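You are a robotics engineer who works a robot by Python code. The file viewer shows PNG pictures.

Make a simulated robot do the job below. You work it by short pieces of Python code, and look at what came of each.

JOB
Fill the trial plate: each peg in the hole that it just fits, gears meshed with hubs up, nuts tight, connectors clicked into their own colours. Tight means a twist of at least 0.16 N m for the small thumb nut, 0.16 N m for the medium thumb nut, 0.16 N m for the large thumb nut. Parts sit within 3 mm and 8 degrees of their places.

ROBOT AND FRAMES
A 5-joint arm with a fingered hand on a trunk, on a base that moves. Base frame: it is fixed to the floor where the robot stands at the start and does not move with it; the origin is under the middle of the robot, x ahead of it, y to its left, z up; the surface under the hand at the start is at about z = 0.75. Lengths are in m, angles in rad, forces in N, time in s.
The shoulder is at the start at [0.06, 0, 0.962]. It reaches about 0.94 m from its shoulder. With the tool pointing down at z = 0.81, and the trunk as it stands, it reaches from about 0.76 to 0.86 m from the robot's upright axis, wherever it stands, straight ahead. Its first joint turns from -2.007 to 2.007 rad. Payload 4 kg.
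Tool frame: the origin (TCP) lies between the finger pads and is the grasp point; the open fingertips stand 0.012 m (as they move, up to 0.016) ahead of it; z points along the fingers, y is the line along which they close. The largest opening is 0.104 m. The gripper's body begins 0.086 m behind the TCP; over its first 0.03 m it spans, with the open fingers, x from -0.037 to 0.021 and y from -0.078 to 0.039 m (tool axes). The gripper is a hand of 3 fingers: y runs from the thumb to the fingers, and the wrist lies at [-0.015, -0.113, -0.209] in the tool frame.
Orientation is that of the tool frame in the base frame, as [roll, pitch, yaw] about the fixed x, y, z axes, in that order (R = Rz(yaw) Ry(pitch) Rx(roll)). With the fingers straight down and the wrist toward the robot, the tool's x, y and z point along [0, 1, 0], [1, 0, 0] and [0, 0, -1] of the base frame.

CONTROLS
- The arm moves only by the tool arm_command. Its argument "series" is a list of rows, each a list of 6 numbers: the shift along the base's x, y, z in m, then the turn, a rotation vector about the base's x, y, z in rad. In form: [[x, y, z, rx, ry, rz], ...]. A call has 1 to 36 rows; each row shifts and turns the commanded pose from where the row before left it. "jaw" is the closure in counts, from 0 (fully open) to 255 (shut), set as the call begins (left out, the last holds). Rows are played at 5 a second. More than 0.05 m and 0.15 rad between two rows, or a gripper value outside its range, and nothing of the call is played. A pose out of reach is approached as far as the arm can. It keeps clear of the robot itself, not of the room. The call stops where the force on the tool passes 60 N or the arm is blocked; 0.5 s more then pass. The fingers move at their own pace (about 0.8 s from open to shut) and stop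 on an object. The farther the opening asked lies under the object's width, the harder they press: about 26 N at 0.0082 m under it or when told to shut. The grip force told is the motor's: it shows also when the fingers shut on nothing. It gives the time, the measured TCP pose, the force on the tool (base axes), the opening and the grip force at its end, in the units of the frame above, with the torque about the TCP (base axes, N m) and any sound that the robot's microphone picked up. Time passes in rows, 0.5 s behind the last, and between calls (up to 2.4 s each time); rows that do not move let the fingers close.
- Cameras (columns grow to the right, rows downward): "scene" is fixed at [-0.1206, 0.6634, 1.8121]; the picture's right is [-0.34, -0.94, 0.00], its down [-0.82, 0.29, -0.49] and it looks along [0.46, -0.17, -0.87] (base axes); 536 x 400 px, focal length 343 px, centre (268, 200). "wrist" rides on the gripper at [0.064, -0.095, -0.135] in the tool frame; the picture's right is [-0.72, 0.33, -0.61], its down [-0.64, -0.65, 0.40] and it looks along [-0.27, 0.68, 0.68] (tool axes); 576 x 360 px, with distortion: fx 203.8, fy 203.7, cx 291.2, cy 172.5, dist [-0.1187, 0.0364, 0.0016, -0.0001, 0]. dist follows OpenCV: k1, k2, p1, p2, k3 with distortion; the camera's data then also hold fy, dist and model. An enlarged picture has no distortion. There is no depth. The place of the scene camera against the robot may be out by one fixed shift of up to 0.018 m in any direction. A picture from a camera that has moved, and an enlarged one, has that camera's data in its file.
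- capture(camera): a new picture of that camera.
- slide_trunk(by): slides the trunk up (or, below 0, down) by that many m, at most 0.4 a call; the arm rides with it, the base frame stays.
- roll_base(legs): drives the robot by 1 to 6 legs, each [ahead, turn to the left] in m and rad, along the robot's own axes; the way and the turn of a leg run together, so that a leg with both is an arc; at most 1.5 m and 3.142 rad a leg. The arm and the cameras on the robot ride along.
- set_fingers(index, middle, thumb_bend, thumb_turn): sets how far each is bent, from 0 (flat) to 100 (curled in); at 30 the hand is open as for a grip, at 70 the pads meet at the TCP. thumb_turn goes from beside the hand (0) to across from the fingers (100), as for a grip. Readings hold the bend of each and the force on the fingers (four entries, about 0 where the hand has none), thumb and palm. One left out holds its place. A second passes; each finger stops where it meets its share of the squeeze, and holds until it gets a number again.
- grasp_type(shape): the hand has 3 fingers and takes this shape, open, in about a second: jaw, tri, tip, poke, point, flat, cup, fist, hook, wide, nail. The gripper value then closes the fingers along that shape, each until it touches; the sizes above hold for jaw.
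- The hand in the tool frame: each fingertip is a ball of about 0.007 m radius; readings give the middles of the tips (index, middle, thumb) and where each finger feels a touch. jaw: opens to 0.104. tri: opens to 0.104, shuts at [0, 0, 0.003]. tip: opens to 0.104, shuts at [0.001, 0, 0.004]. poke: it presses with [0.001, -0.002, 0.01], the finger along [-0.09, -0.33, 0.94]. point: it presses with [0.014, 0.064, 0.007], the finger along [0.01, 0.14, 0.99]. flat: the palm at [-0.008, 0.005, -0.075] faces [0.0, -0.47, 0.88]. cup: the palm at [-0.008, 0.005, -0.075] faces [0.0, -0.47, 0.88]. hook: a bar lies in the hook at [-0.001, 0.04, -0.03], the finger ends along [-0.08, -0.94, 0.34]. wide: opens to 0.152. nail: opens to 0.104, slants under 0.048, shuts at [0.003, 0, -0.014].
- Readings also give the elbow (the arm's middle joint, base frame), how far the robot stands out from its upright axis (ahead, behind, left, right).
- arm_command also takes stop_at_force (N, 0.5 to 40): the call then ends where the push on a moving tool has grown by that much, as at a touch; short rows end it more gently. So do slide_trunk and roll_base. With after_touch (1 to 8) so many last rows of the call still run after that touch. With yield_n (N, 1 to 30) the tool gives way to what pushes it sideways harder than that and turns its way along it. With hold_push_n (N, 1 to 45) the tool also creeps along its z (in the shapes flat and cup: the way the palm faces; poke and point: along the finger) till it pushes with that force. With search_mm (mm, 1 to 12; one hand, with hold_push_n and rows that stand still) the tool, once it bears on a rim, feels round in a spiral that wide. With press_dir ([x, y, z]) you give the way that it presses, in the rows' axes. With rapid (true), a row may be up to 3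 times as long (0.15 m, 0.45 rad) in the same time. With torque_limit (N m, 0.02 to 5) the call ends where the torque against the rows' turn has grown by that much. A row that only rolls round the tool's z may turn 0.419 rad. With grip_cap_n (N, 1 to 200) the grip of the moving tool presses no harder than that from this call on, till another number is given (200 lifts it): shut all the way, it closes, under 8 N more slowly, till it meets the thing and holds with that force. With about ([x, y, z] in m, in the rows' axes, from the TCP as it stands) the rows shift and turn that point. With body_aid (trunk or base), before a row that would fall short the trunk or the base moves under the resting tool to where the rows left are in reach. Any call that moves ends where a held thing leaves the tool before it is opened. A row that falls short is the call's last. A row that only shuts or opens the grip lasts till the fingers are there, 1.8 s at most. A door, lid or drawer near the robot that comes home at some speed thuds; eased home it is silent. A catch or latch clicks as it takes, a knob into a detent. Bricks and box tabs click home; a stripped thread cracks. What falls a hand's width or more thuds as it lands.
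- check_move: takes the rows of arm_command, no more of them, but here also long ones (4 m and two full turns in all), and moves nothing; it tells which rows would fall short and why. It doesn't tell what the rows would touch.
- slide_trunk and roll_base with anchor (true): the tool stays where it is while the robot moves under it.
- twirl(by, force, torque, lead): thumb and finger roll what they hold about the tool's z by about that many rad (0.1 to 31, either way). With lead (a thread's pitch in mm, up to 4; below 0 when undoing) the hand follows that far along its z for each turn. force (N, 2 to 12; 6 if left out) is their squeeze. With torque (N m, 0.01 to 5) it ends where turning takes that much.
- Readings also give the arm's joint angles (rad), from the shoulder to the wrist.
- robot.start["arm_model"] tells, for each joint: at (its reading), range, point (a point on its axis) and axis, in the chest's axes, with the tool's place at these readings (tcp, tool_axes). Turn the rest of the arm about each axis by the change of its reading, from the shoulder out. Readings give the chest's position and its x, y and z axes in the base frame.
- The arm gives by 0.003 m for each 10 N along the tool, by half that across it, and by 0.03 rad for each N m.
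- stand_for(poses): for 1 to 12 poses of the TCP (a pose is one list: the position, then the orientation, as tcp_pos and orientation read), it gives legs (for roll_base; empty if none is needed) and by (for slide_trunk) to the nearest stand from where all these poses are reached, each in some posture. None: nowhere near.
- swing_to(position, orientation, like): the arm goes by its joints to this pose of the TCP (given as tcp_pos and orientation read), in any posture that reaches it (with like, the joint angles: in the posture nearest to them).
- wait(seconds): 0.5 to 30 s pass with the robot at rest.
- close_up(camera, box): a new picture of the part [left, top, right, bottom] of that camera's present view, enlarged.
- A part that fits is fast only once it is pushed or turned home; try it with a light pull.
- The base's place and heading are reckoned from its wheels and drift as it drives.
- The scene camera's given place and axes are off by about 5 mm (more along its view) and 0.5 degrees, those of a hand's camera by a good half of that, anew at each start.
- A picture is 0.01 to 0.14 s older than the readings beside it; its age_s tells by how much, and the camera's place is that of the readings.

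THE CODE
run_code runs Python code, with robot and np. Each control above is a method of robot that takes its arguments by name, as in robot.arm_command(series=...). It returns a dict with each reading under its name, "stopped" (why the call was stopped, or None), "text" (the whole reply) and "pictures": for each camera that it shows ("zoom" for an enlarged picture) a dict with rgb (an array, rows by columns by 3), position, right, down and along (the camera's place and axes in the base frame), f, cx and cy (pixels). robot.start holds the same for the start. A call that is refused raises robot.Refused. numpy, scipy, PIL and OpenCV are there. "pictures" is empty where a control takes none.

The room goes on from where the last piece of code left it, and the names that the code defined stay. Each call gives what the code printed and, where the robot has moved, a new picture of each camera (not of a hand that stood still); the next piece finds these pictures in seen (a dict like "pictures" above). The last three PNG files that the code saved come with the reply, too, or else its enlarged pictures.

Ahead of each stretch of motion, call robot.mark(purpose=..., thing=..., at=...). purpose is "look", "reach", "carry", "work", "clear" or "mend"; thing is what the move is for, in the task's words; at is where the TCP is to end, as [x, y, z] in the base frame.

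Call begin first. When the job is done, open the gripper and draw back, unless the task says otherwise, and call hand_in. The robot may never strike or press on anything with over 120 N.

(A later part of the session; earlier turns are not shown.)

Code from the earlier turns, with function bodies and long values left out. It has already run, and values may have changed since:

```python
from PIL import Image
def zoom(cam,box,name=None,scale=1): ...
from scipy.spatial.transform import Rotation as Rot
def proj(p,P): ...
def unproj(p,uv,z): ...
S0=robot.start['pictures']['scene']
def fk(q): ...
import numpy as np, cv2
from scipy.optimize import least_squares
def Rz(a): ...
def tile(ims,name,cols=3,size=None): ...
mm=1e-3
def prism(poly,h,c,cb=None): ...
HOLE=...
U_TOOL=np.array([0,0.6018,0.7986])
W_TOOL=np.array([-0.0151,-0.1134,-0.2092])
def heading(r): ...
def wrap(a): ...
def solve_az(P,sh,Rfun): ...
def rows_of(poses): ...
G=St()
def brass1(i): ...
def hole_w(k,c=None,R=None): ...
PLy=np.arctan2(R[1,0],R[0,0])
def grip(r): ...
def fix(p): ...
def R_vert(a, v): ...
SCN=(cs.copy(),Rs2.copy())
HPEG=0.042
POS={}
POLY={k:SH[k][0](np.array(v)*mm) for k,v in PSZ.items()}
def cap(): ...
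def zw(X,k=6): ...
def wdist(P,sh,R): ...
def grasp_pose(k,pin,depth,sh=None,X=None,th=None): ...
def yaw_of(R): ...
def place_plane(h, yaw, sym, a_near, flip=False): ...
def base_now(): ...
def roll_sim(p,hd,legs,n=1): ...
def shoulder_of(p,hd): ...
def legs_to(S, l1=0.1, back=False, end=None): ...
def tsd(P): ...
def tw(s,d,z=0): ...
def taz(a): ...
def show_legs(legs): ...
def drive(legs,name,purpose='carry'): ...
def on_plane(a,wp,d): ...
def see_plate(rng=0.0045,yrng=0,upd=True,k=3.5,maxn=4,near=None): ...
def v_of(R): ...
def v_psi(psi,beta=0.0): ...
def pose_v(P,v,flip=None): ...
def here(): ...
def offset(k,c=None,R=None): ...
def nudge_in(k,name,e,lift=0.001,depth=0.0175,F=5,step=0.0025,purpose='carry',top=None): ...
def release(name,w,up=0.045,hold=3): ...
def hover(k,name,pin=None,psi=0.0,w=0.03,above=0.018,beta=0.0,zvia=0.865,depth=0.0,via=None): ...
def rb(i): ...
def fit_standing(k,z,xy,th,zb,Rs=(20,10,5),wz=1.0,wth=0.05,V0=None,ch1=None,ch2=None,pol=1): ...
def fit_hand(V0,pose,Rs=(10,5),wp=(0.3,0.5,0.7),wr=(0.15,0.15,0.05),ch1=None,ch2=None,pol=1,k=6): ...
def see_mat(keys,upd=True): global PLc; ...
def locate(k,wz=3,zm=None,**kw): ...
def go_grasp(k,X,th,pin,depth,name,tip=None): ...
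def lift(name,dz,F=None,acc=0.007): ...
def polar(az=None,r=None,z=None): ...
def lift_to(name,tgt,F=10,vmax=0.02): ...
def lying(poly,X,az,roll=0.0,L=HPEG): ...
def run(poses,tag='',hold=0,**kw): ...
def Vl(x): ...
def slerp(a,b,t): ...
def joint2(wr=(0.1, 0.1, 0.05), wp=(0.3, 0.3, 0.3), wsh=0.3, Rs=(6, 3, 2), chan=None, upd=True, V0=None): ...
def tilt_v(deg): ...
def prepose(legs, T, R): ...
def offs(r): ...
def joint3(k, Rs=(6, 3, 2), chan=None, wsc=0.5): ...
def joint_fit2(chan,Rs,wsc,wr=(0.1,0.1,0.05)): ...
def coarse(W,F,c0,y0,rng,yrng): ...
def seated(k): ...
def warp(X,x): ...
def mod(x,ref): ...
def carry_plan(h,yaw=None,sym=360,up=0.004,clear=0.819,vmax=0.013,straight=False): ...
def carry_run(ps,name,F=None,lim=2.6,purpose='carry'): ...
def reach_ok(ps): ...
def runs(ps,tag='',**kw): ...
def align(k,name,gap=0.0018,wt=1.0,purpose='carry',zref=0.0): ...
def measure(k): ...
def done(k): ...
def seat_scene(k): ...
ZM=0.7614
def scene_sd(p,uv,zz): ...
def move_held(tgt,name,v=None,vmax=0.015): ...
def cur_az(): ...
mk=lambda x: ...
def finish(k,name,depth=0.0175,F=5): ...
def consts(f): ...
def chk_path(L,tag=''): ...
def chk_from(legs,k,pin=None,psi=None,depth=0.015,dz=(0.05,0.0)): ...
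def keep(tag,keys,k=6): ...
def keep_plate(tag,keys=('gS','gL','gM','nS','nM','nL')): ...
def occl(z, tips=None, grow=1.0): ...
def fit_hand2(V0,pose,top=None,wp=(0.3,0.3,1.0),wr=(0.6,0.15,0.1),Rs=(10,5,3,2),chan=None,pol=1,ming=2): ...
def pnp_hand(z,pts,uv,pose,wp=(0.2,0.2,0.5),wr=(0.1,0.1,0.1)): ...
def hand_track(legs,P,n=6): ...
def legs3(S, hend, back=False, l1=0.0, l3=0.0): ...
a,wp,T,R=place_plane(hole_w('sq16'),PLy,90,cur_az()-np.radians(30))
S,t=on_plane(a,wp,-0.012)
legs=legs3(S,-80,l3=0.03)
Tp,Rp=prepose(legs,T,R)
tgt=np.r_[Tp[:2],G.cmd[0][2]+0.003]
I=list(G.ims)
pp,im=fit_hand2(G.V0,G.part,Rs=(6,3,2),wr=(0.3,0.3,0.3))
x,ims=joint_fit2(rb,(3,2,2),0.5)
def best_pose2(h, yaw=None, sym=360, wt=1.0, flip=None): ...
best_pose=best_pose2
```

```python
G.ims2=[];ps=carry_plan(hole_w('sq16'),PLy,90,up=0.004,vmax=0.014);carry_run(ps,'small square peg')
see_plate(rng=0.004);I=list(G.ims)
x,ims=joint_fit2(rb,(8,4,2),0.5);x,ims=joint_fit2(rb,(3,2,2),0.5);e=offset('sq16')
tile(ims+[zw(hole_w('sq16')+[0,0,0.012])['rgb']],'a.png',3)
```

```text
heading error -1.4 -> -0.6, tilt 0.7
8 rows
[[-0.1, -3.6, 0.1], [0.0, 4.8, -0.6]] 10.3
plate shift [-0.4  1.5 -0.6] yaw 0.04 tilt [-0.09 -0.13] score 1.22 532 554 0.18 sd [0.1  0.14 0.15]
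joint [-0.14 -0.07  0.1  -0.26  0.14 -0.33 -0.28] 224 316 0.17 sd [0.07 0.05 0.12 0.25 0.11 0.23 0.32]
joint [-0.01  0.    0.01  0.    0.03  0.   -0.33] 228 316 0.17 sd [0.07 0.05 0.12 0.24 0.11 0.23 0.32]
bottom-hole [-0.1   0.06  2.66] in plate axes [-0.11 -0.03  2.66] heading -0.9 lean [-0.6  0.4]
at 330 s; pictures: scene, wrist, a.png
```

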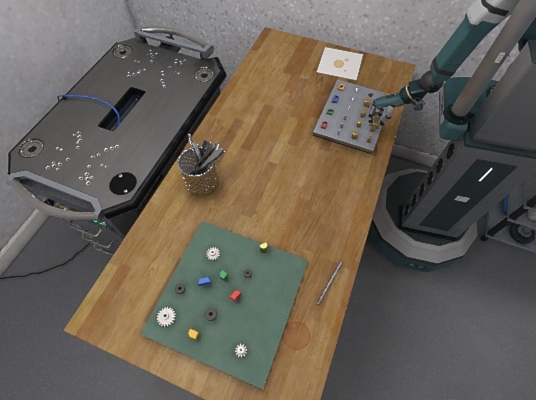

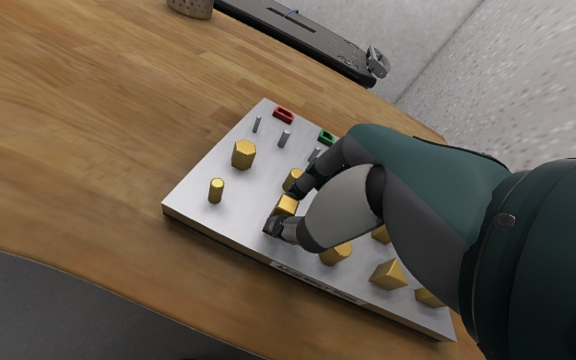

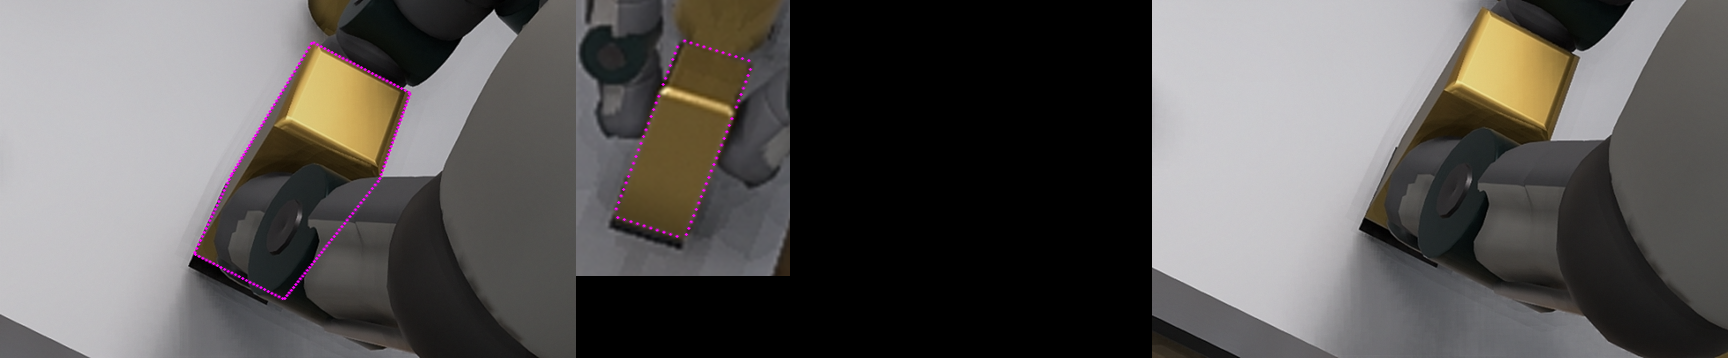

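```python
r=nudge_in('sq16','small square peg',e,lift=0);cap()
if (G.z_mouth-G.cmd[0][2])>0.013:
    release('small square peg',0.026,up=0.055,hold=2); done('sq16');cap()
    tile([seat_scene('sq16'),seat_scene('tri')],'a.png',2)
else: tile([zw(hole_w('sq16')+[0,0,0.012])['rgb']],'a.png',1)
```

```text
None depth 17.5
w 0.0108 F 11.9 tips [[1.4, 11.9, 4.2], [-8.4, -2.2, -59.4], [1.7, -13.0, 3.4]] touch [[1.2, 7.4, 3.7], None, [2.5, -8.2, 2.7]] ff [10.8, 0.1, 0.1, 0.0, 11.5, 0.0] f [-1.0, -1.3, 3.9] tq [0.0, -0.05, 0.03]
sq16 seat x,y,height,heading [ 0.15  0.17 25.97 -0.9 ] 92 92
tri seat x,y,height,heading [-0.12 -0.27 26.42  0.17] 52 105
at 336 s; pictures: scene, wrist, a.png
```

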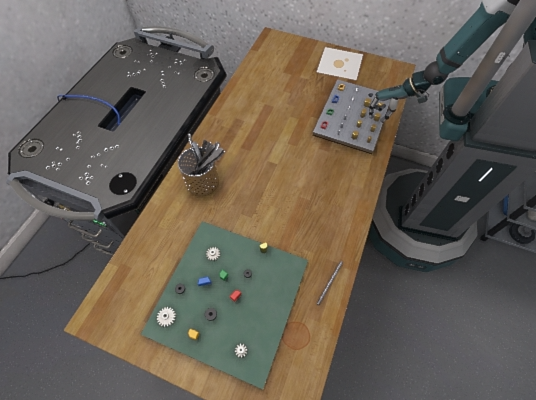

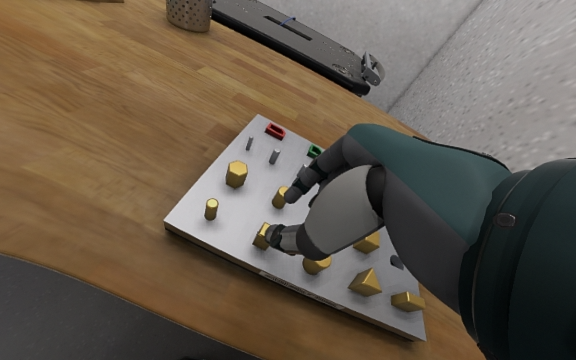

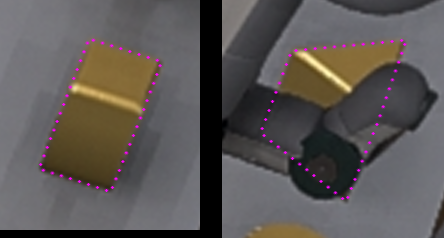

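```python
AM=robot.start['arm_model'];print(AM);print(G.r['joints'] if 'joints' in G.r else [k for k in G.r]);print(U_TOOL,W_TOOL,G.flip)
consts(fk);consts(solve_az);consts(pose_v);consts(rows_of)
print((POLY['D']/mm).round(1),(HOLE['D']/mm).round(1))
```

```text
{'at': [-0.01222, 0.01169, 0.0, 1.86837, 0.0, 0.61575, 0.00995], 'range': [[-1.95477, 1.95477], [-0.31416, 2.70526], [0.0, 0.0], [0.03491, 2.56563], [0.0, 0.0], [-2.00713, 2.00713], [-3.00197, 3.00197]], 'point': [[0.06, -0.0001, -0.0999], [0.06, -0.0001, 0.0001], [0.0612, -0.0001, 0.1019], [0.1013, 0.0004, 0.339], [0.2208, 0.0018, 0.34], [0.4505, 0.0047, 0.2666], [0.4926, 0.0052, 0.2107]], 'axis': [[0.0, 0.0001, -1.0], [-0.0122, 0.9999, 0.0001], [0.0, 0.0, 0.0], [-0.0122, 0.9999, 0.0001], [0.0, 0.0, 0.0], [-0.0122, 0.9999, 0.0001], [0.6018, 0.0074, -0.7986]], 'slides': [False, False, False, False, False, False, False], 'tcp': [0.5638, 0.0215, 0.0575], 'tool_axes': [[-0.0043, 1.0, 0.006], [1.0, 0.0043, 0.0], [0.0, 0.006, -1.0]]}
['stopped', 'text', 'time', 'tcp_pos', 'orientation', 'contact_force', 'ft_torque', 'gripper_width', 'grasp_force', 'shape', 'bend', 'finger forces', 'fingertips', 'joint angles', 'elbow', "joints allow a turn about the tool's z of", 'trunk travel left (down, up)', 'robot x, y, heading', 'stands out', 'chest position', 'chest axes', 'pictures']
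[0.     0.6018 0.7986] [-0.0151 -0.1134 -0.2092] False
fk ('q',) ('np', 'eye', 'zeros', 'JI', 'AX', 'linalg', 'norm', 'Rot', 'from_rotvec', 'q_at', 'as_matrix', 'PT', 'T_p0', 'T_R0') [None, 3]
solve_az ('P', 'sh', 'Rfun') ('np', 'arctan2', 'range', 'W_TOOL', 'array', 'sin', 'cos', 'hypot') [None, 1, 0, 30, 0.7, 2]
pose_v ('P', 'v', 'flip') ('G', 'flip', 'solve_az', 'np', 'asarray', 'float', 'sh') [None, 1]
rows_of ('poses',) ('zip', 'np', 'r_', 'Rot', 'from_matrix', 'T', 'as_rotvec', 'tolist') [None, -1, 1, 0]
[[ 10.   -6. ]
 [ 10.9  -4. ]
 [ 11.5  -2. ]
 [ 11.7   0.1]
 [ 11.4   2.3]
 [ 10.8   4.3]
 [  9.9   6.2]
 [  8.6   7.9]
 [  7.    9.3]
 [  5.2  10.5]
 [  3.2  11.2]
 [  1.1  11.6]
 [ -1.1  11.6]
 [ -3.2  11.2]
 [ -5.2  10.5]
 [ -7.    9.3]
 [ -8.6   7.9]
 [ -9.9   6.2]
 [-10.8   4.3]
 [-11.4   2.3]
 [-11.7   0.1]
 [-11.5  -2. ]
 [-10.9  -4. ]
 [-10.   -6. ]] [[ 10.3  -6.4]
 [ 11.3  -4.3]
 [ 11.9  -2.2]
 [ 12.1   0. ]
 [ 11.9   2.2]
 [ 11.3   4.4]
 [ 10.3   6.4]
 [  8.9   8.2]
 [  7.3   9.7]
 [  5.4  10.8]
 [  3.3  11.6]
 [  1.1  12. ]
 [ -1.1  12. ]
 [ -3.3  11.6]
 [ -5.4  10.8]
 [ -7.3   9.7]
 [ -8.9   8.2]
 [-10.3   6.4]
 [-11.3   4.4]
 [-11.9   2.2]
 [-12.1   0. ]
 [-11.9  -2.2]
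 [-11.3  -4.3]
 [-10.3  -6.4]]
at 336 s; pictures: none, as the robot has not moved
```

```python
qa=np.array(AM['at']);PTs=np.array(AM['point']);AXs=np.array(AM['axis']);RNG=np.array(AM['range']);JJ=[0,1,3,5,6]
def fk7(q):
    R=np.eye(3);t=np.zeros(3)
    for j in JJ:
        Q=Rot.from_rotvec(AXs[j]/np.linalg.norm(AXs[j])*(q[j]-qa[j])).as_matrix();t=t+R@(PTs[j]-Q@PTs[j]);R=R@Q
    return t+R@np.array(AM['tcp']),R@np.array(AM['tool_axes']).T
def fk_w(q,r=None):
    r=r or G.r;C=np.array(r['chest axes']).T;p,R=fk7(q);return np.array(r['chest position'])+C@p,C@R
def ik(T,R,q0=None):
    q0=np.array(G.r['joint angles'] if q0 is None else q0,float)
    def Q(x): q=np.zeros(7);q[JJ]=x;return q
    def f(x): p,Rr=fk_w(Q(x));return np.r_[(p-T)*5,Rot.from_matrix(Rr@R.T).as_rotvec()]
    s=least_squares(f,q0[JJ]);return Q(s.x),np.linalg.norm(s.fun)
q=np.array(G.r['joint angles']);p,R_=fk_w(q);print(np.degrees(q).round(1),(p-G.T)/mm,np.degrees(Rot.from_matrix(R_@G.R.T).magnitude()))
hd=heading(G.r)
for flip in(False,True):
  for r_ in(0.35,0.42,0.5,0.55):
    for psi in((0,) if r_!=0.42 else (-15,-8,0,8,15)):
        T=np.r_[G.sh[:2]+r_*np.array([np.cos(hd+1.3),np.sin(hd+1.3)]),0.79];v=v_psi(np.radians(psi));R=pose_v(T,v,flip)
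        q0=q.copy();q0[0]=-1.3;q0[6]=(np.pi if flip else 0);q0[5]=1.4 if flip else 0.3
        qq,e_=ik(T,R,q0);print(flip,r_,psi,np.degrees(qq[JJ]).round(1),round(e_,4),wdist(T,G.sh,R).round(3),v.round(3))
```

```text
[-99.6  17.    0.  144.5   0.  -24.8  26.5] [ 0.3826 -2.5903 -0.0234] 0.12805686868476152
False 0.35 0 [-72.   20.8 152.1 -29.9  -0. ] 0.0003 0.24 [0. 0. 1.]
False 0.42 -15 [-71.   26.2 141.5 -26.3  18.9] 0.0002 0.299 [-0.202  0.     0.979]
False 0.42 -8 [-71.6  25.8 140.4 -23.6  10. ] 0.0002 0.305 [-0.106  0.     0.994]
False 0.42 0 [-72.4  25.5 139.7 -22.2  -0. ] 0.0002 0.309 [0. 0. 1.]
False 0.42 8 [-73.3  25.5 139.7 -22.5 -10. ] 0.0002 0.31 [0.106 0.    0.994]
False 0.42 15 [-74.1  25.5 140.2 -24.3 -18.9] 0.0002 0.307 [0.202 0.    0.979]
False 0.5 0 [-72.7  32.1 124.6 -13.7   0. ] 0.0002 0.389 [0. 0. 1.]
False 0.55 0 [-72.9  36.7 114.4  -8.2   0. ] 0.0002 0.439 [0. 0. 1.]
True 0.35 0 [-76.9  39.4 108.7  68.8 180. ] 0.0002 0.465 [0. 0. 1.]
True 0.42 -15 [-78.   49.5  89.4  79.7 198.9] 0.0002 0.546 [-0.202  0.     0.979]
True 0.42 -8 [-77.3  48.1  91.2  78.1 190. ] 0.0002 0.539 [-0.106  0.     0.994]
True 0.42 0 [-76.5  47.3  92.2  77.4 180. ] 0.0002 0.535 [0. 0. 1.]
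True 0.42 8 [-75.7  47.3  92.2  77.9 169.9] 0.0002 0.535 [0.106 0.    0.994]
True 0.42 15 [-74.8  47.9  91.3  79.3 161.1] 0.0002 0.538 [0.202 0.    0.979]
True 0.5 0 [-76.2  58.8  68.8  89.4 180. ] 0.0001 0.615 [0. 0. 1.]
True 0.55 0 [-76.   69.3  47.8  99.9 180. ] 0.0001 0.665 [0. 0. 1.]
at 336 s; pictures: none, as the robot has not moved
```

```python
Sn=robot.capture(camera='scene')['pictures']['scene']
def floor_map(p,name):
    im=cv2.resize(p['rgb'],None,fx=3,fy=3,interpolation=cv2.INTER_CUBIC);im=np.clip((im/255.)**0.6*255,0,255).astype(np.uint8).copy()
    def W(s,d,z):
        c,R=G.pl;cs,Rs=SCN;return cs+Rs@R.T@(tw(s,d,z)-c)
    for s in np.arange(-0.2,1.21,0.1):
        for d in np.arange(-0.7,0.31,0.1):
            u=proj(p,W(s,d,0))[0]*3
            cv2.circle(im,tuple(int(a) for a in u),2,(255,0,0),-1)
            if abs(round(s*10))%2==0 and abs(round(d*10))%2==0: cv2.putText(im,'%.1f,%.1f'%(s,d),tuple(int(a)+3 for a in u),0,0.4,(255,255,0),1)
    return im[200:1000,950:]
tile([floor_map(S0,''),floor_map(Sn,'')],'a.png',2)
```

```text
at 336 s; pictures: a.png
```

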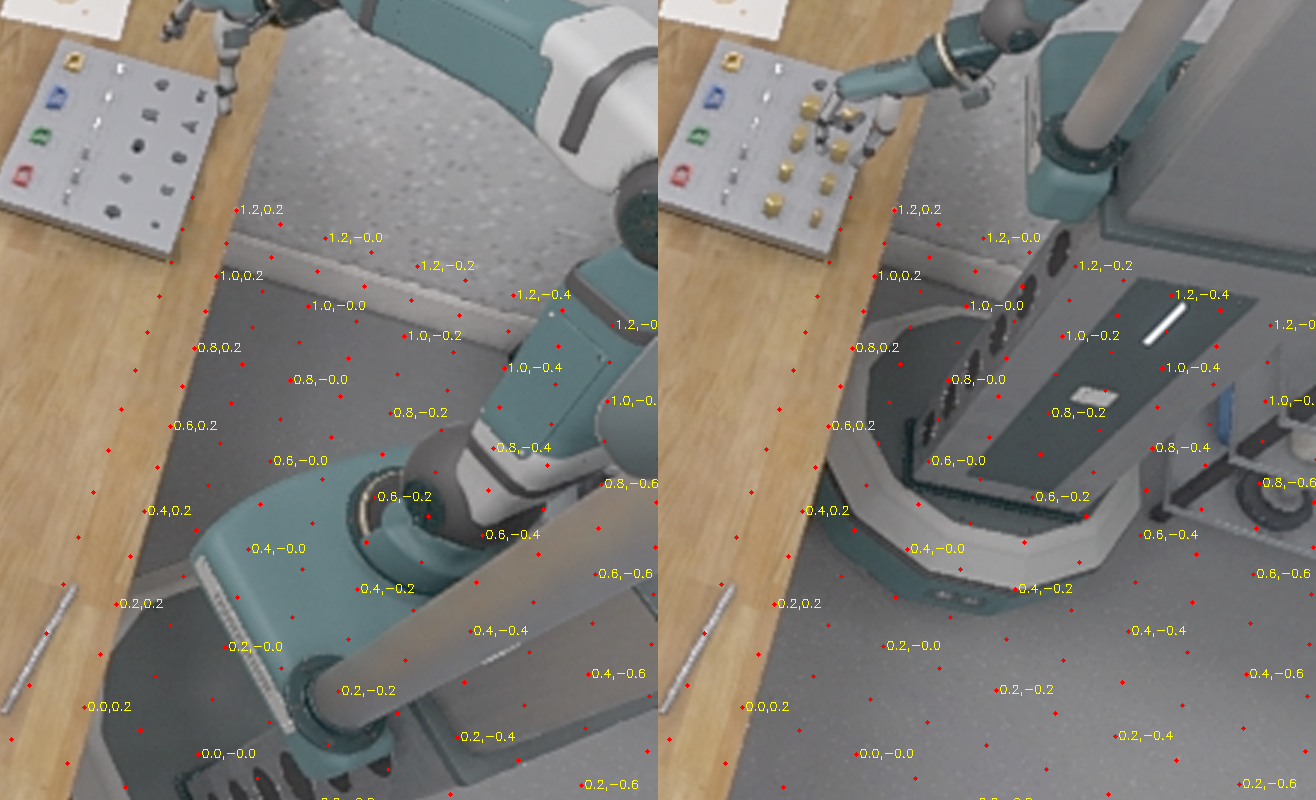

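```python
def place_stand(part,h,yaw,d,flip):
    o,Rp=part;v=-Rp[:,2]
    # azimuth a of the arm's plane at which the part has the heading yaw
    Q=R_vert(0.0,v)
    if flip: Q=Rz(np.pi)@Q
    a=wrap(yaw-yaw_of(Q@Rp));R=Rz(a)@Q;T=h-R@o;wp=T+R@W_TOOL;S,t=on_plane(a,wp,d);S=np.r_[S[:2],G.sh[2]]
    return a,S,T,R
def sim_pair(k,s,d,pin,depth,dpl,flip,zref=0.0):
    sh=tw(s,d,G.sh[2]);T,R,psi,a=grasp_pose(k,pin,depth,sh)
    part=(R.T@(np.r_[POS[k][0],ZM]-T),R.T@Rz(POS[k][1]))
    a2,S,T2,R2=place_stand(part,hole_w(k)+[0,0,zref],PLy,dpl,flip)
    print(k,(s,d),'pin',pin,'a1 %.1f psi %.1f wrist %.3f'%(taz(a),np.degrees(psi),wdist(T,sh,R)),'-> a2 %.1f'%taz(a2),tsd(S)[0].round(3),'wrist %.3f'%wdist(T2,S,R2))
for s,d,pin in((-0.55,-0.04,180),(-0.57,-0.04,177),(-0.59,-0.04,175),(-0.75,0.06,183),(-0.78,0.09,180)):
    sim_pair('D',s,d,pin,0.015,0.0,True)
```

```text
D (-0.55, -0.04) pin 180 a1 -33.6 psi -6.8 wrist 0.612 -> a2 6.8 [ 0.669 -0.   ] wrist 0.548
D (-0.57, -0.04) pin 177 a1 -35.0 psi -8.5 wrist 0.621 -> a2 5.5 [ 0.657 -0.   ] wrist 0.548
D (-0.59, -0.04) pin 175 a1 -36.3 psi -9.2 wrist 0.632 -> a2 4.2 [ 0.647 -0.   ] wrist 0.548
D (-0.75, 0.06) pin 183 a1 -49.0 psi 11.5 wrist 0.667 -> a2 -8.5 [0.569 0.   ] wrist 0.550
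D (-0.78, 0.09) pin 180 a1 -52.0 psi 11.6 wrist 0.671 -> a2 -11.6 [0.545 0.   ] wrist 0.555
at 336 s; pictures: none, as the robot has not moved
```

```python
sim_pair('D',-0.49,-0.055,180,0.015,0.0,True)
S=tw(-0.49,-0.055,G.sh[2]);legs=legs_to(S,0.12,back=True);show_legs(legs)
drive(legs,'D peg','reach');print(tsd(G.sh),taz(heading(G.r)));cap()
```

```text
D (-0.49, -0.055) pin 180 a1 -29.2 psi -11.3 wrist 0.592 -> a2 11.3 [ 0.7 -0. ] wrist 0.555
legs [[-0.12, -0.144], [-0.995, 0.0]] axis s -0.55 0.55 d -0.06 -0.03 end [-0.55  -0.056] heading -88.9
 hand [[0.43, 0.38], [0.39, 0.38], [-0.1, 0.37], [-0.6, 0.36]]
legs [[-0.12, -0.144], [-0.995, 0.0]] axis s -0.55 0.55 d -0.06 -0.03 end [-0.55  -0.056] heading -88.9
 hand [[0.43, 0.38], [0.39, 0.38], [-0.1, 0.37], [-0.6, 0.36]]
drove None t 5.8 landed off [-4.4  4.1] -0.1 [-0.4498, 0.3182, -0.707] [-0.4502, 0.3178, 1.0427]
[[-0.496 -0.055]] -89.03777859019198
at 341 s; pictures: scene, wrist
```

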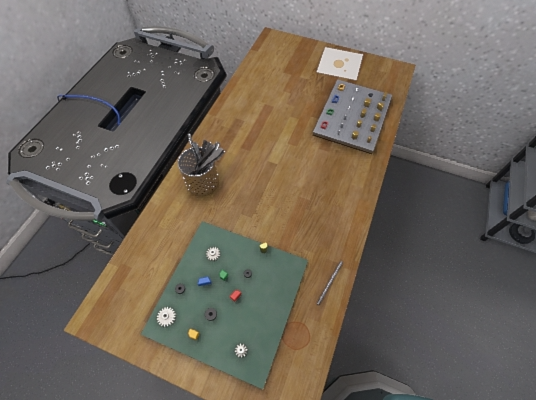

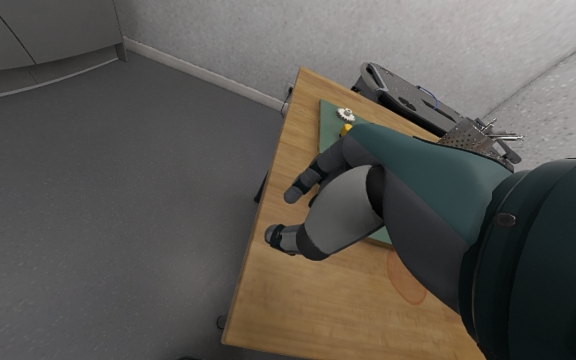

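```python
Wc=fix(G.W)
zs=[zoom('wrist',[170,290,282,360]),zoom('wrist',[200,120,344,210]),zoom('wrist',[230,60,342,130])]
print(tsd(unproj(Wc,np.array([[220,322.],[285,100],[258,198]]),0.0)),tsd(unproj(Wc,np.array([[223,345.],[300,67]]),0.752)),tsd(Wc['position']))
KK=keep('left',['gL','yellow'])
Z=[np.clip((z['rgb']/255.)**0.6*255,0,255).astype(np.uint8) for z in zs]
hover('D','D peg',pin=180,w=0.03)
see_mat(['D'])
X,th=locate('D',zm=G.zm,wz=5,Rs=(8,4))
tile(Z+list(G.ims)+[G.im],'a.png',3)
```

```text
[[-0.5544  0.3348]
 [-0.6167  2.1926]
 [-0.5604  0.9576]] [[-0.6126  0.265 ]
 [-0.6299  0.9845]] [[-0.6418  0.2644]]
psi -10.9 a -29.6 J1 59.5 wrist 0.593 16
mat [-2.86  2.8  -0.45 -0.79] 67 114 0.44
D off [ 0.09  0.01 -0.05 -0.87] 81 141 0.31
at 346 s; pictures: scene, wrist, a.png
```

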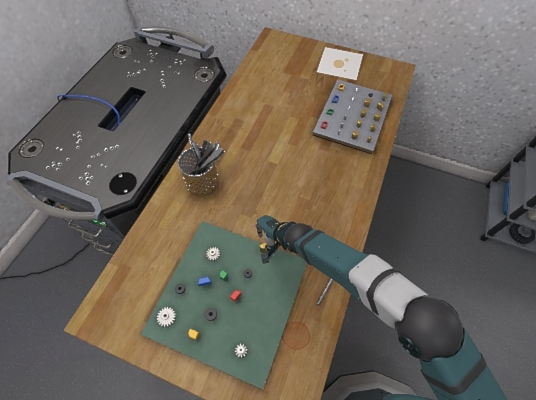

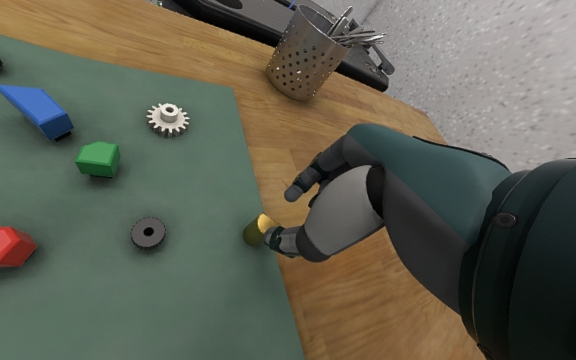

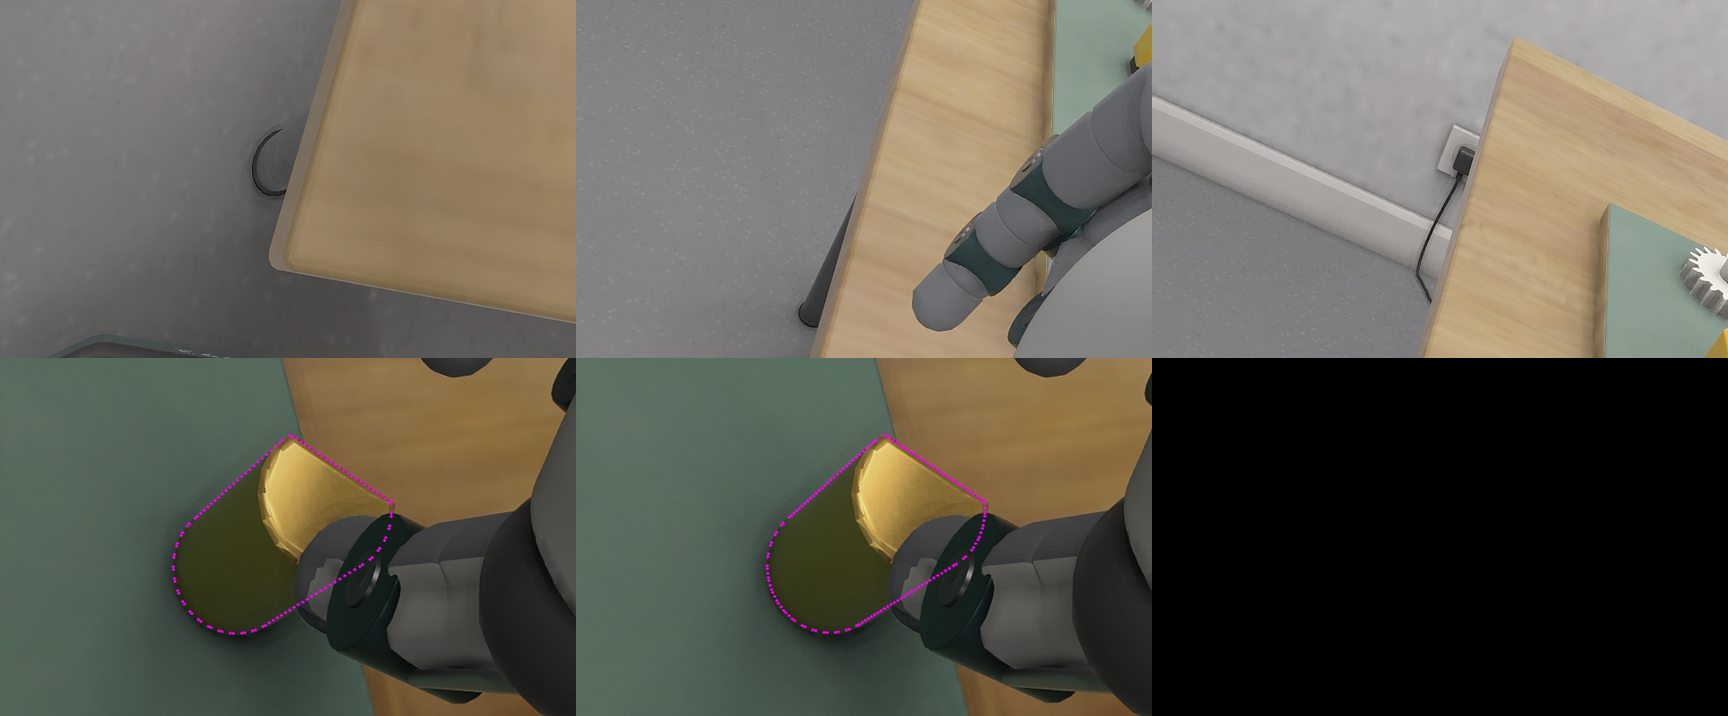

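```python
KK=keep('Dhover',['green','blue','gM','nS','red'])
Xg=X+Rz(th)@[0,0.0026,0]
go_grasp('D',Xg,th,180,0.016,'D peg')
r=run([],'close',hold=3,jaw=255,grip_cap_n=7);grip(r);cap()
G.V0=prism(POLY['D'],HPEG,0.001);G.part=(G.R.T@(X-G.T),G.R.T@Rz(th));G.k='D';p_nom=G.part
pp,im1=fit_hand2(G.V0,G.part,Rs=(16,8,4,2),wr=(0.6,0.3,0.1),chan=brass1)
tile(KK+[cv2.resize(im1,None,fx=0.5,fy=0.5)],'a.png',3)
```

```text
move [ -5.8   1.8 -34.8] psi -12.0
w 0.0116 F 7.1 tips [[2.1, 10.1, 4.1], [-9.2, -2.7, -53.9], [0.1, -18.0, 2.3]] touch [[1.2, 5.9, 3.9], None, [-0.2, -11.7, 3.2]] ff [6.4, 0.0, 0.0, 0.0, 6.7, 0.0] f [-0.21, -0.12, 0.5] tq [-0.01, 0.03, 0.01]
hand2 [-0.39 -0.72 -1.76  0.57  0.16 -3.66] o [-4.37 -0.25 28.99] lean [ 0.  -0.2] yaw 101.1 117 174 0.24 [0.15 0.23 0.33 0.23 0.14 0.34]
at 349 s; pictures: scene, wrist, a.png
```

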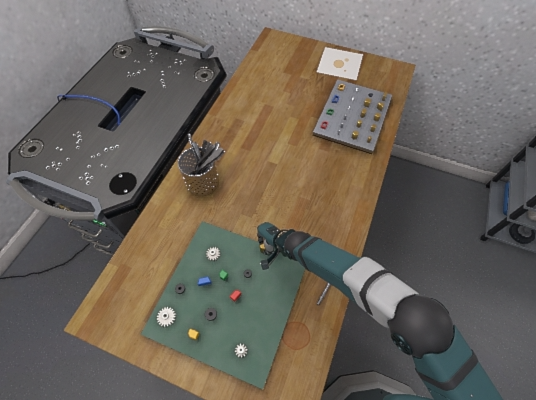

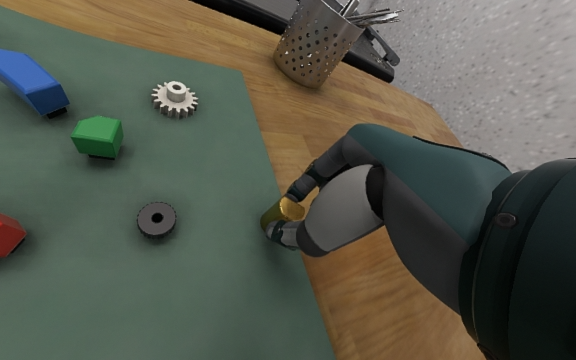

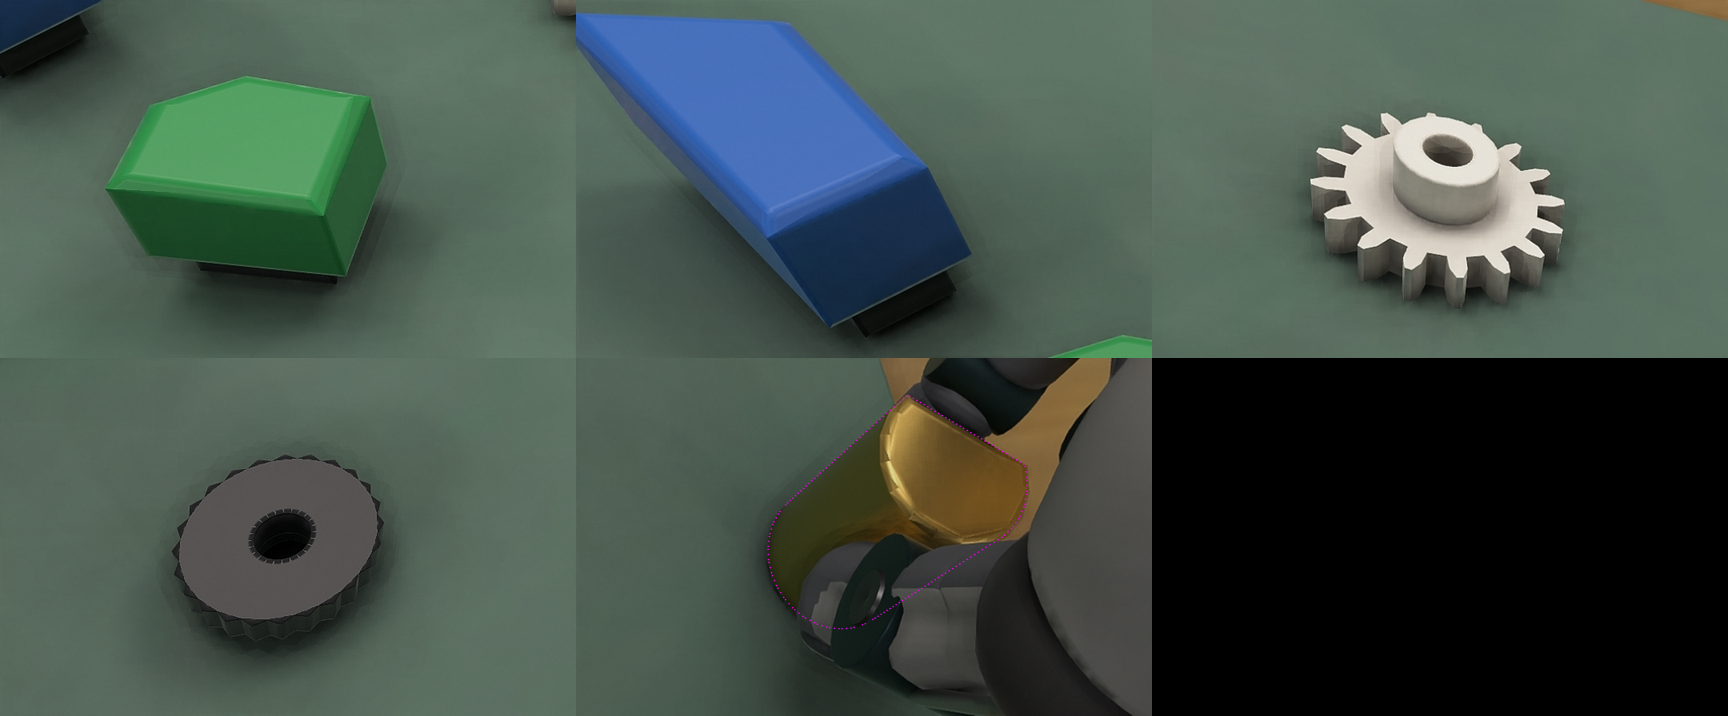

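```python
G.part=(pp[0]+np.array([-0.34,0.5,0.8])*0.0015,pp[1])
lift('D peg',0.068,F=12);print(offs(G.r))
pp,im1=fit_hand2(G.V0,G.part,Rs=(10,5,3,2),wr=(0.6,0.3,0.1),chan=brass1);G.part=pp
R00=R_vert(0.0,np.array([0,0,1.]))  # arm plane at azimuth 0, J7 = 0, tool z down
GAM=np.arccos(U_TOOL[2])
def R_joint(a,gam,phi):
    # gam: lean of the roll axis outward from straight down; phi: J7
    return Rz(a)@Rot.from_rotvec([0,-(gam-GAM),0]).as_matrix()@R00@Rot.from_rotvec(U_TOOL*phi).as_matrix()
def gam_phi(R,a):
    u=Rz(-a)@R@U_TOOL;gam=np.arctan2(u[0],-u[2]);Q=R_joint(a,gam,0).T@R;rv=Rot.from_matrix(Q).as_rotvec();return gam,rv@U_TOOL
def best_gam(phi,v):
    w=R_joint(0,0,phi)@v;return -np.arctan2(w[0],-w[2])
def flip_plan(P1,v1,to_flip,n=36,ramp=0.2):
    P0,R0=G.cmd;a0,_=solve_az(P0,G.sh,lambda a:R0);g0,f0=gam_phi(R0,a0);R1=pose_v(P1,v1,to_flip);a1,_=solve_az(P1,G.sh,lambda a:R1);g1,f1=gam_phi(R1,a1)
    v0=v_of(R0);t=(np.arange(n)+0.5)/n;sp=np.minimum(1,np.minimum(t,1-t)/ramp+0.05);u=np.cumsum(sp)/sp.sum();ps=[]
    for s_ in u:
        f=f0+(f1-f0)*s_;v=v0+(v1-v0)*s_;g=best_gam(f,v/np.linalg.norm(v));P=P0+(P1-P0)*s_
        a,R=solve_az(P,G.sh,lambda a:R_joint(a,g,f));ps.append((P,R))
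    print('J7 %.0f -> %.0f, lean %.0f -> %.0f'%tuple(np.degrees([f0,f1,g0,g1])),'end check',np.degrees(Rot.from_matrix(ps[-1][1]@R1.T).magnitude()).round(2))
    rows=np.array(rows_of([G.cmd]+ps));print('max row',np.linalg.norm(rows[:,:3],axis=1).max().round(4),np.linalg.norm(rows[:,3:],axis=1).max().round(3),'wrist',[round(wdist(P,G.sh,R),3) for P,R in ps[::5]],'tilt',[round(np.degrees(np.arccos(np.clip(-(R@v1)[2],-1,1)))) for P,R in ps[::5]])
    return ps
v1=-G.part[1][:,2]
P1=polar(cur_az()+np.radians(16),0.47)
ps=flip_plan(P1,v1,True)
print(robot.check_move(series=rows_of([G.cmd]+ps))['text'][:300]);print(np.degrees(G.r['joint angles']).round(1))
a2,S,T2,R2=place_stand(G.part,hole_w('D'),PLy,0.0,True);print(taz(a2),tsd(S))
Image.fromarray(im1).save('a.png')
```

```text
w 0.0115 F 11.8 tips [[1.1, 9.6, 4.0], [-7.6, -2.5, -58.4], [0.2, -16.5, 2.6]] touch [[0.9, 6.3, 4.2], None, [-0.8, -12.2, 3.0]] ff [11.4, 0.0, 0.0, 0.1, 11.3, 0.1] f [0.3, -0.2, -1.3] tq [0.03, 0.05, 0.02]
[[-0.2, -3.3, 0.2], [-1.0, 4.3, 0.4]]
hand2 [ 0.13 -1.3  -1.87 -0.73  0.39 -0.65] o [-4.56 -0.5  28.29] lean [-0.8 -0.7] yaw 101.8 81 174 0.28 [0.15 0.23 0.33 0.27 0.18 0.35]
J7 15 -> -166, lean 38 -> -37 end check 0.01
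max row 0.0097 0.146 wrist [np.float64(0.587), np.float64(0.573), np.float64(0.568), np.float64(0.593), np.float64(0.627), np.float64(0.629), np.float64(0.603), np.float64(0.587)] tilt [1, 10, 26, 36, 35, 23, 7, 0]
every row is in reach
fingertips at the last pose, as now bent (base frame): [[-0.039, 0.558, 0.855], [-0.038, 0.579, 0.915], [-0.016, 0.572, 0.856]]
[-59.8  48.1   0.   77.8   0.   16.1  15.3]
7.08486958654574 [[ 0.6688 -0.    ]]
at 351 s; pictures: scene, wrist, a.png
```

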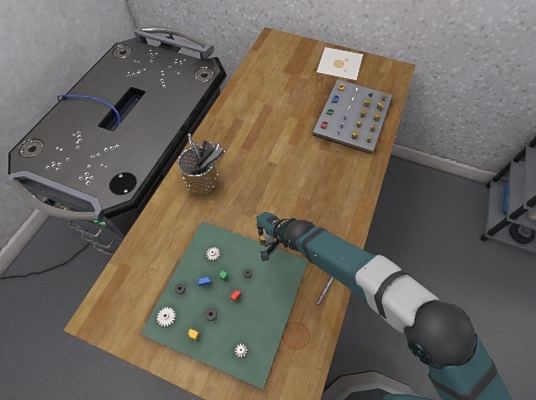

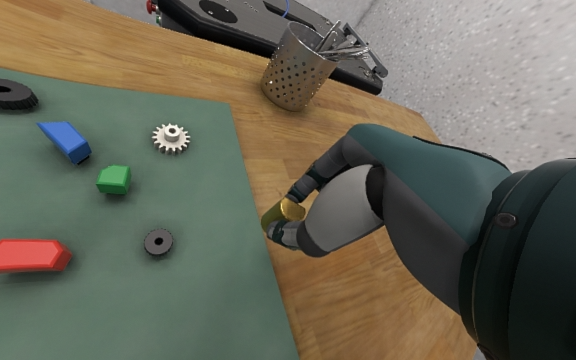

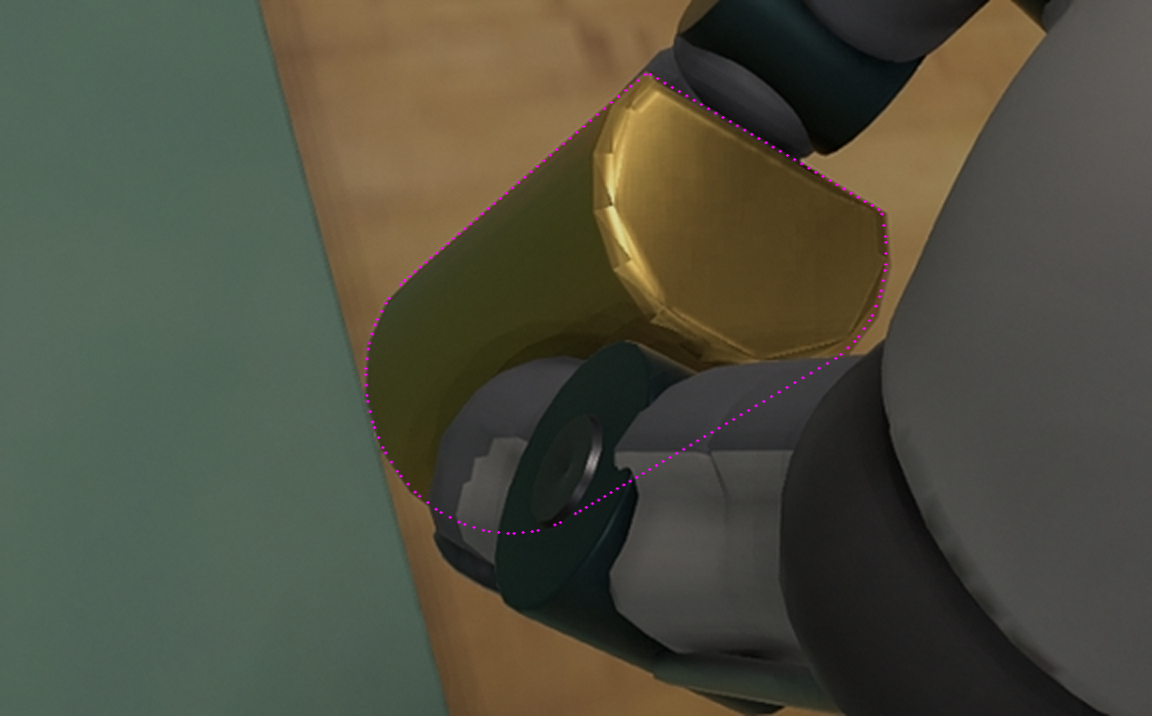

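```python
robot.mark(purpose='carry',thing='D peg',at=ps[-1][0].tolist())
r=run(ps,'flip');print(r['stopped'],offs(r),np.degrees(r['joint angles']).round(1));G.flip=True;grip(r);cap()
pp,im1=fit_hand2(G.V0,G.part,Rs=(10,5,3,2),wr=(0.6,0.3,0.1),chan=brass1)
a2,S,T2,R2=place_stand(pp,hole_w('D'),PLy,0.0,True);print(taz(a2),tsd(S))
Image.fromarray(im1).save('a.png')
```

```text
None [[0.9, -3.2, 0.1], [0.9, 4.4, 0.2]] [ -80.7   47.8    0.    77.9    0.    91.1 -165.4]
w 0.0114 F 11.9 tips [[1.1, 9.6, 4.0], [-7.6, -2.5, -58.4], [0.4, -16.4, 3.1]] touch [[2.0, 6.4, 4.1], None, [1.3, -12.0, 3.3]] ff [11.3, 0.0, 0.0, 0.0, 11.0, 0.0] f [-0.3, -0.4, -0.8] tq [-0.02, 0.02, -0.01]
hand2 [0.67 0.09 0.15 2.04 1.11 3.22] o [-3.72 -1.31 28.64] lean [-2.7 -0.3] yaw -59.8 115 175 0.15 [0.14 0.22 0.31 0.23 0.14 0.36]
8.00432073577893 [[ 0.6769 -0.    ]]
at 358 s; pictures: scene, wrist, a.png
```

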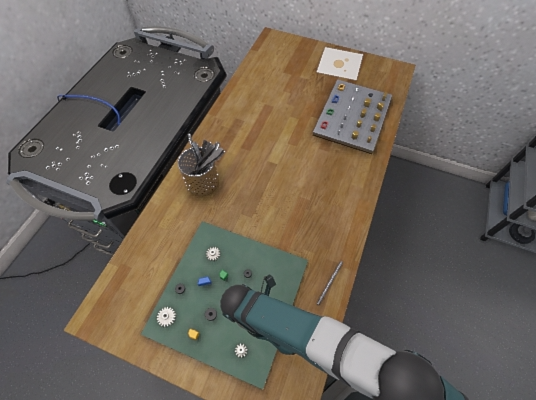

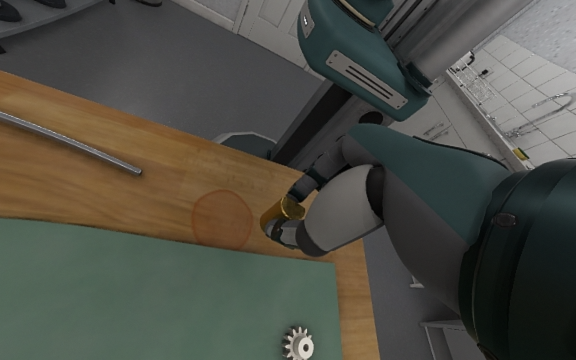

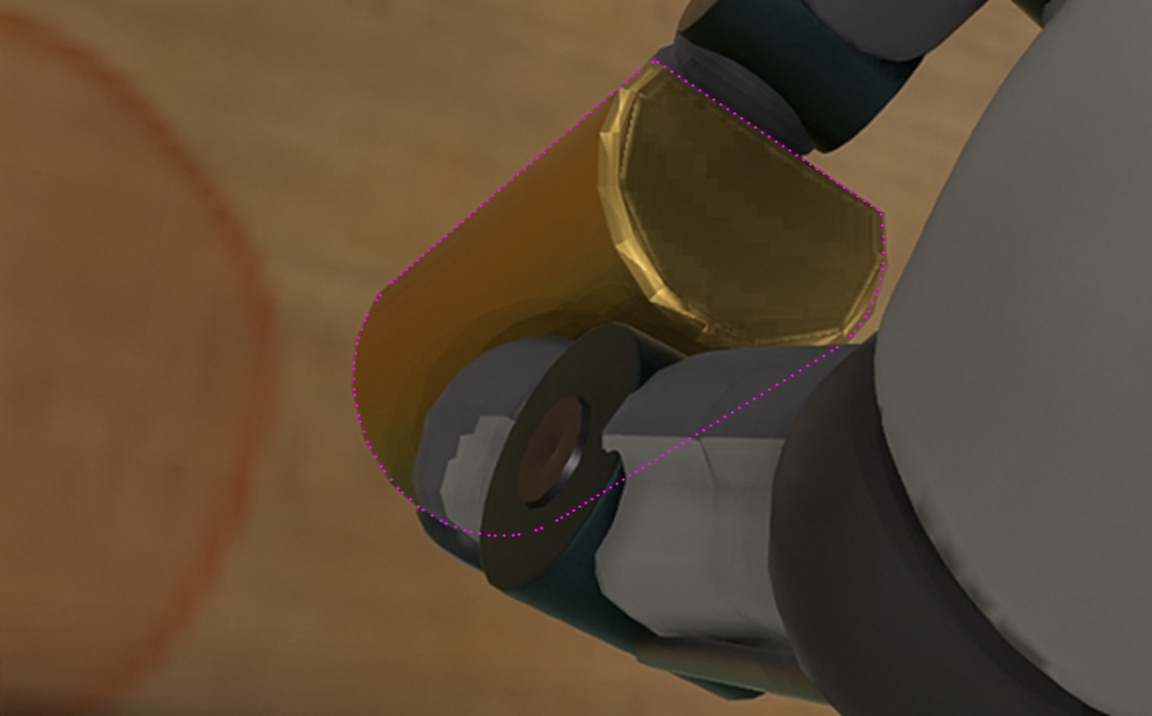

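```python
G.part=pp
legs=legs_to(S,0.1);legs[1][0]-=0.17
drive(legs,'D peg');cap();print(offs(G.r),tsd(G.sh))
see_plate(rng=0.02,yrng=1.5);I=list(G.ims);print(len(keep_plate('D drive')))
pp,im1=fit_hand2(G.V0,G.part,Rs=(10,5,3,2),wr=(0.6,0.3,0.1),chan=rb)
a2,S,T2,R2=place_stand(pp,hole_w('D'),PLy,0.0,True);print(taz(a2),tsd(S),tsd(G.sh))
tile(I+[cv2.resize(im1,None,fx=0.5,fy=0.5)],'a.png',3)
```

```text
legs [[0.1, 0.03], [0.898, 0.0]] axis s -0.54 0.45 d -0.06 -0.01 end [ 0.447 -0.011] heading -87.3
 hand [[-0.36, 0.41], [-0.31, 0.41], [0.14, 0.43], [0.58, 0.46]]
drove None t 5.4 landed off [-14.1  13. ] 0.78 [0.3177, -0.2941, -0.664] [0.3169, -0.2938, 1.0421]
[[-0.9, -3.7, 0.1], [0.5, 5.5, -0.3]] [[ 0.4879 -0.0068]]
plate shift [ 0.7 -2.1  0.3] yaw 0.55 tilt [-0.02 -0.17] score 1.18 774 840 0.18 sd [0.02 0.02 0.05]
6
hand2 [-0.35 -0.47 -1.07 -0.1  -0.59 -3.2 ] o [-4.08 -1.6  27.53] lean [-1.9 -0.5] yaw -54.2 120 177 0.14 [0.14 0.22 0.31 0.22 0.14 0.33]
5.772976588817777 [[0.6594 0.    ]] [[ 0.4814 -0.0053]]
at 363 s; pictures: scene, wrist, a.png
```

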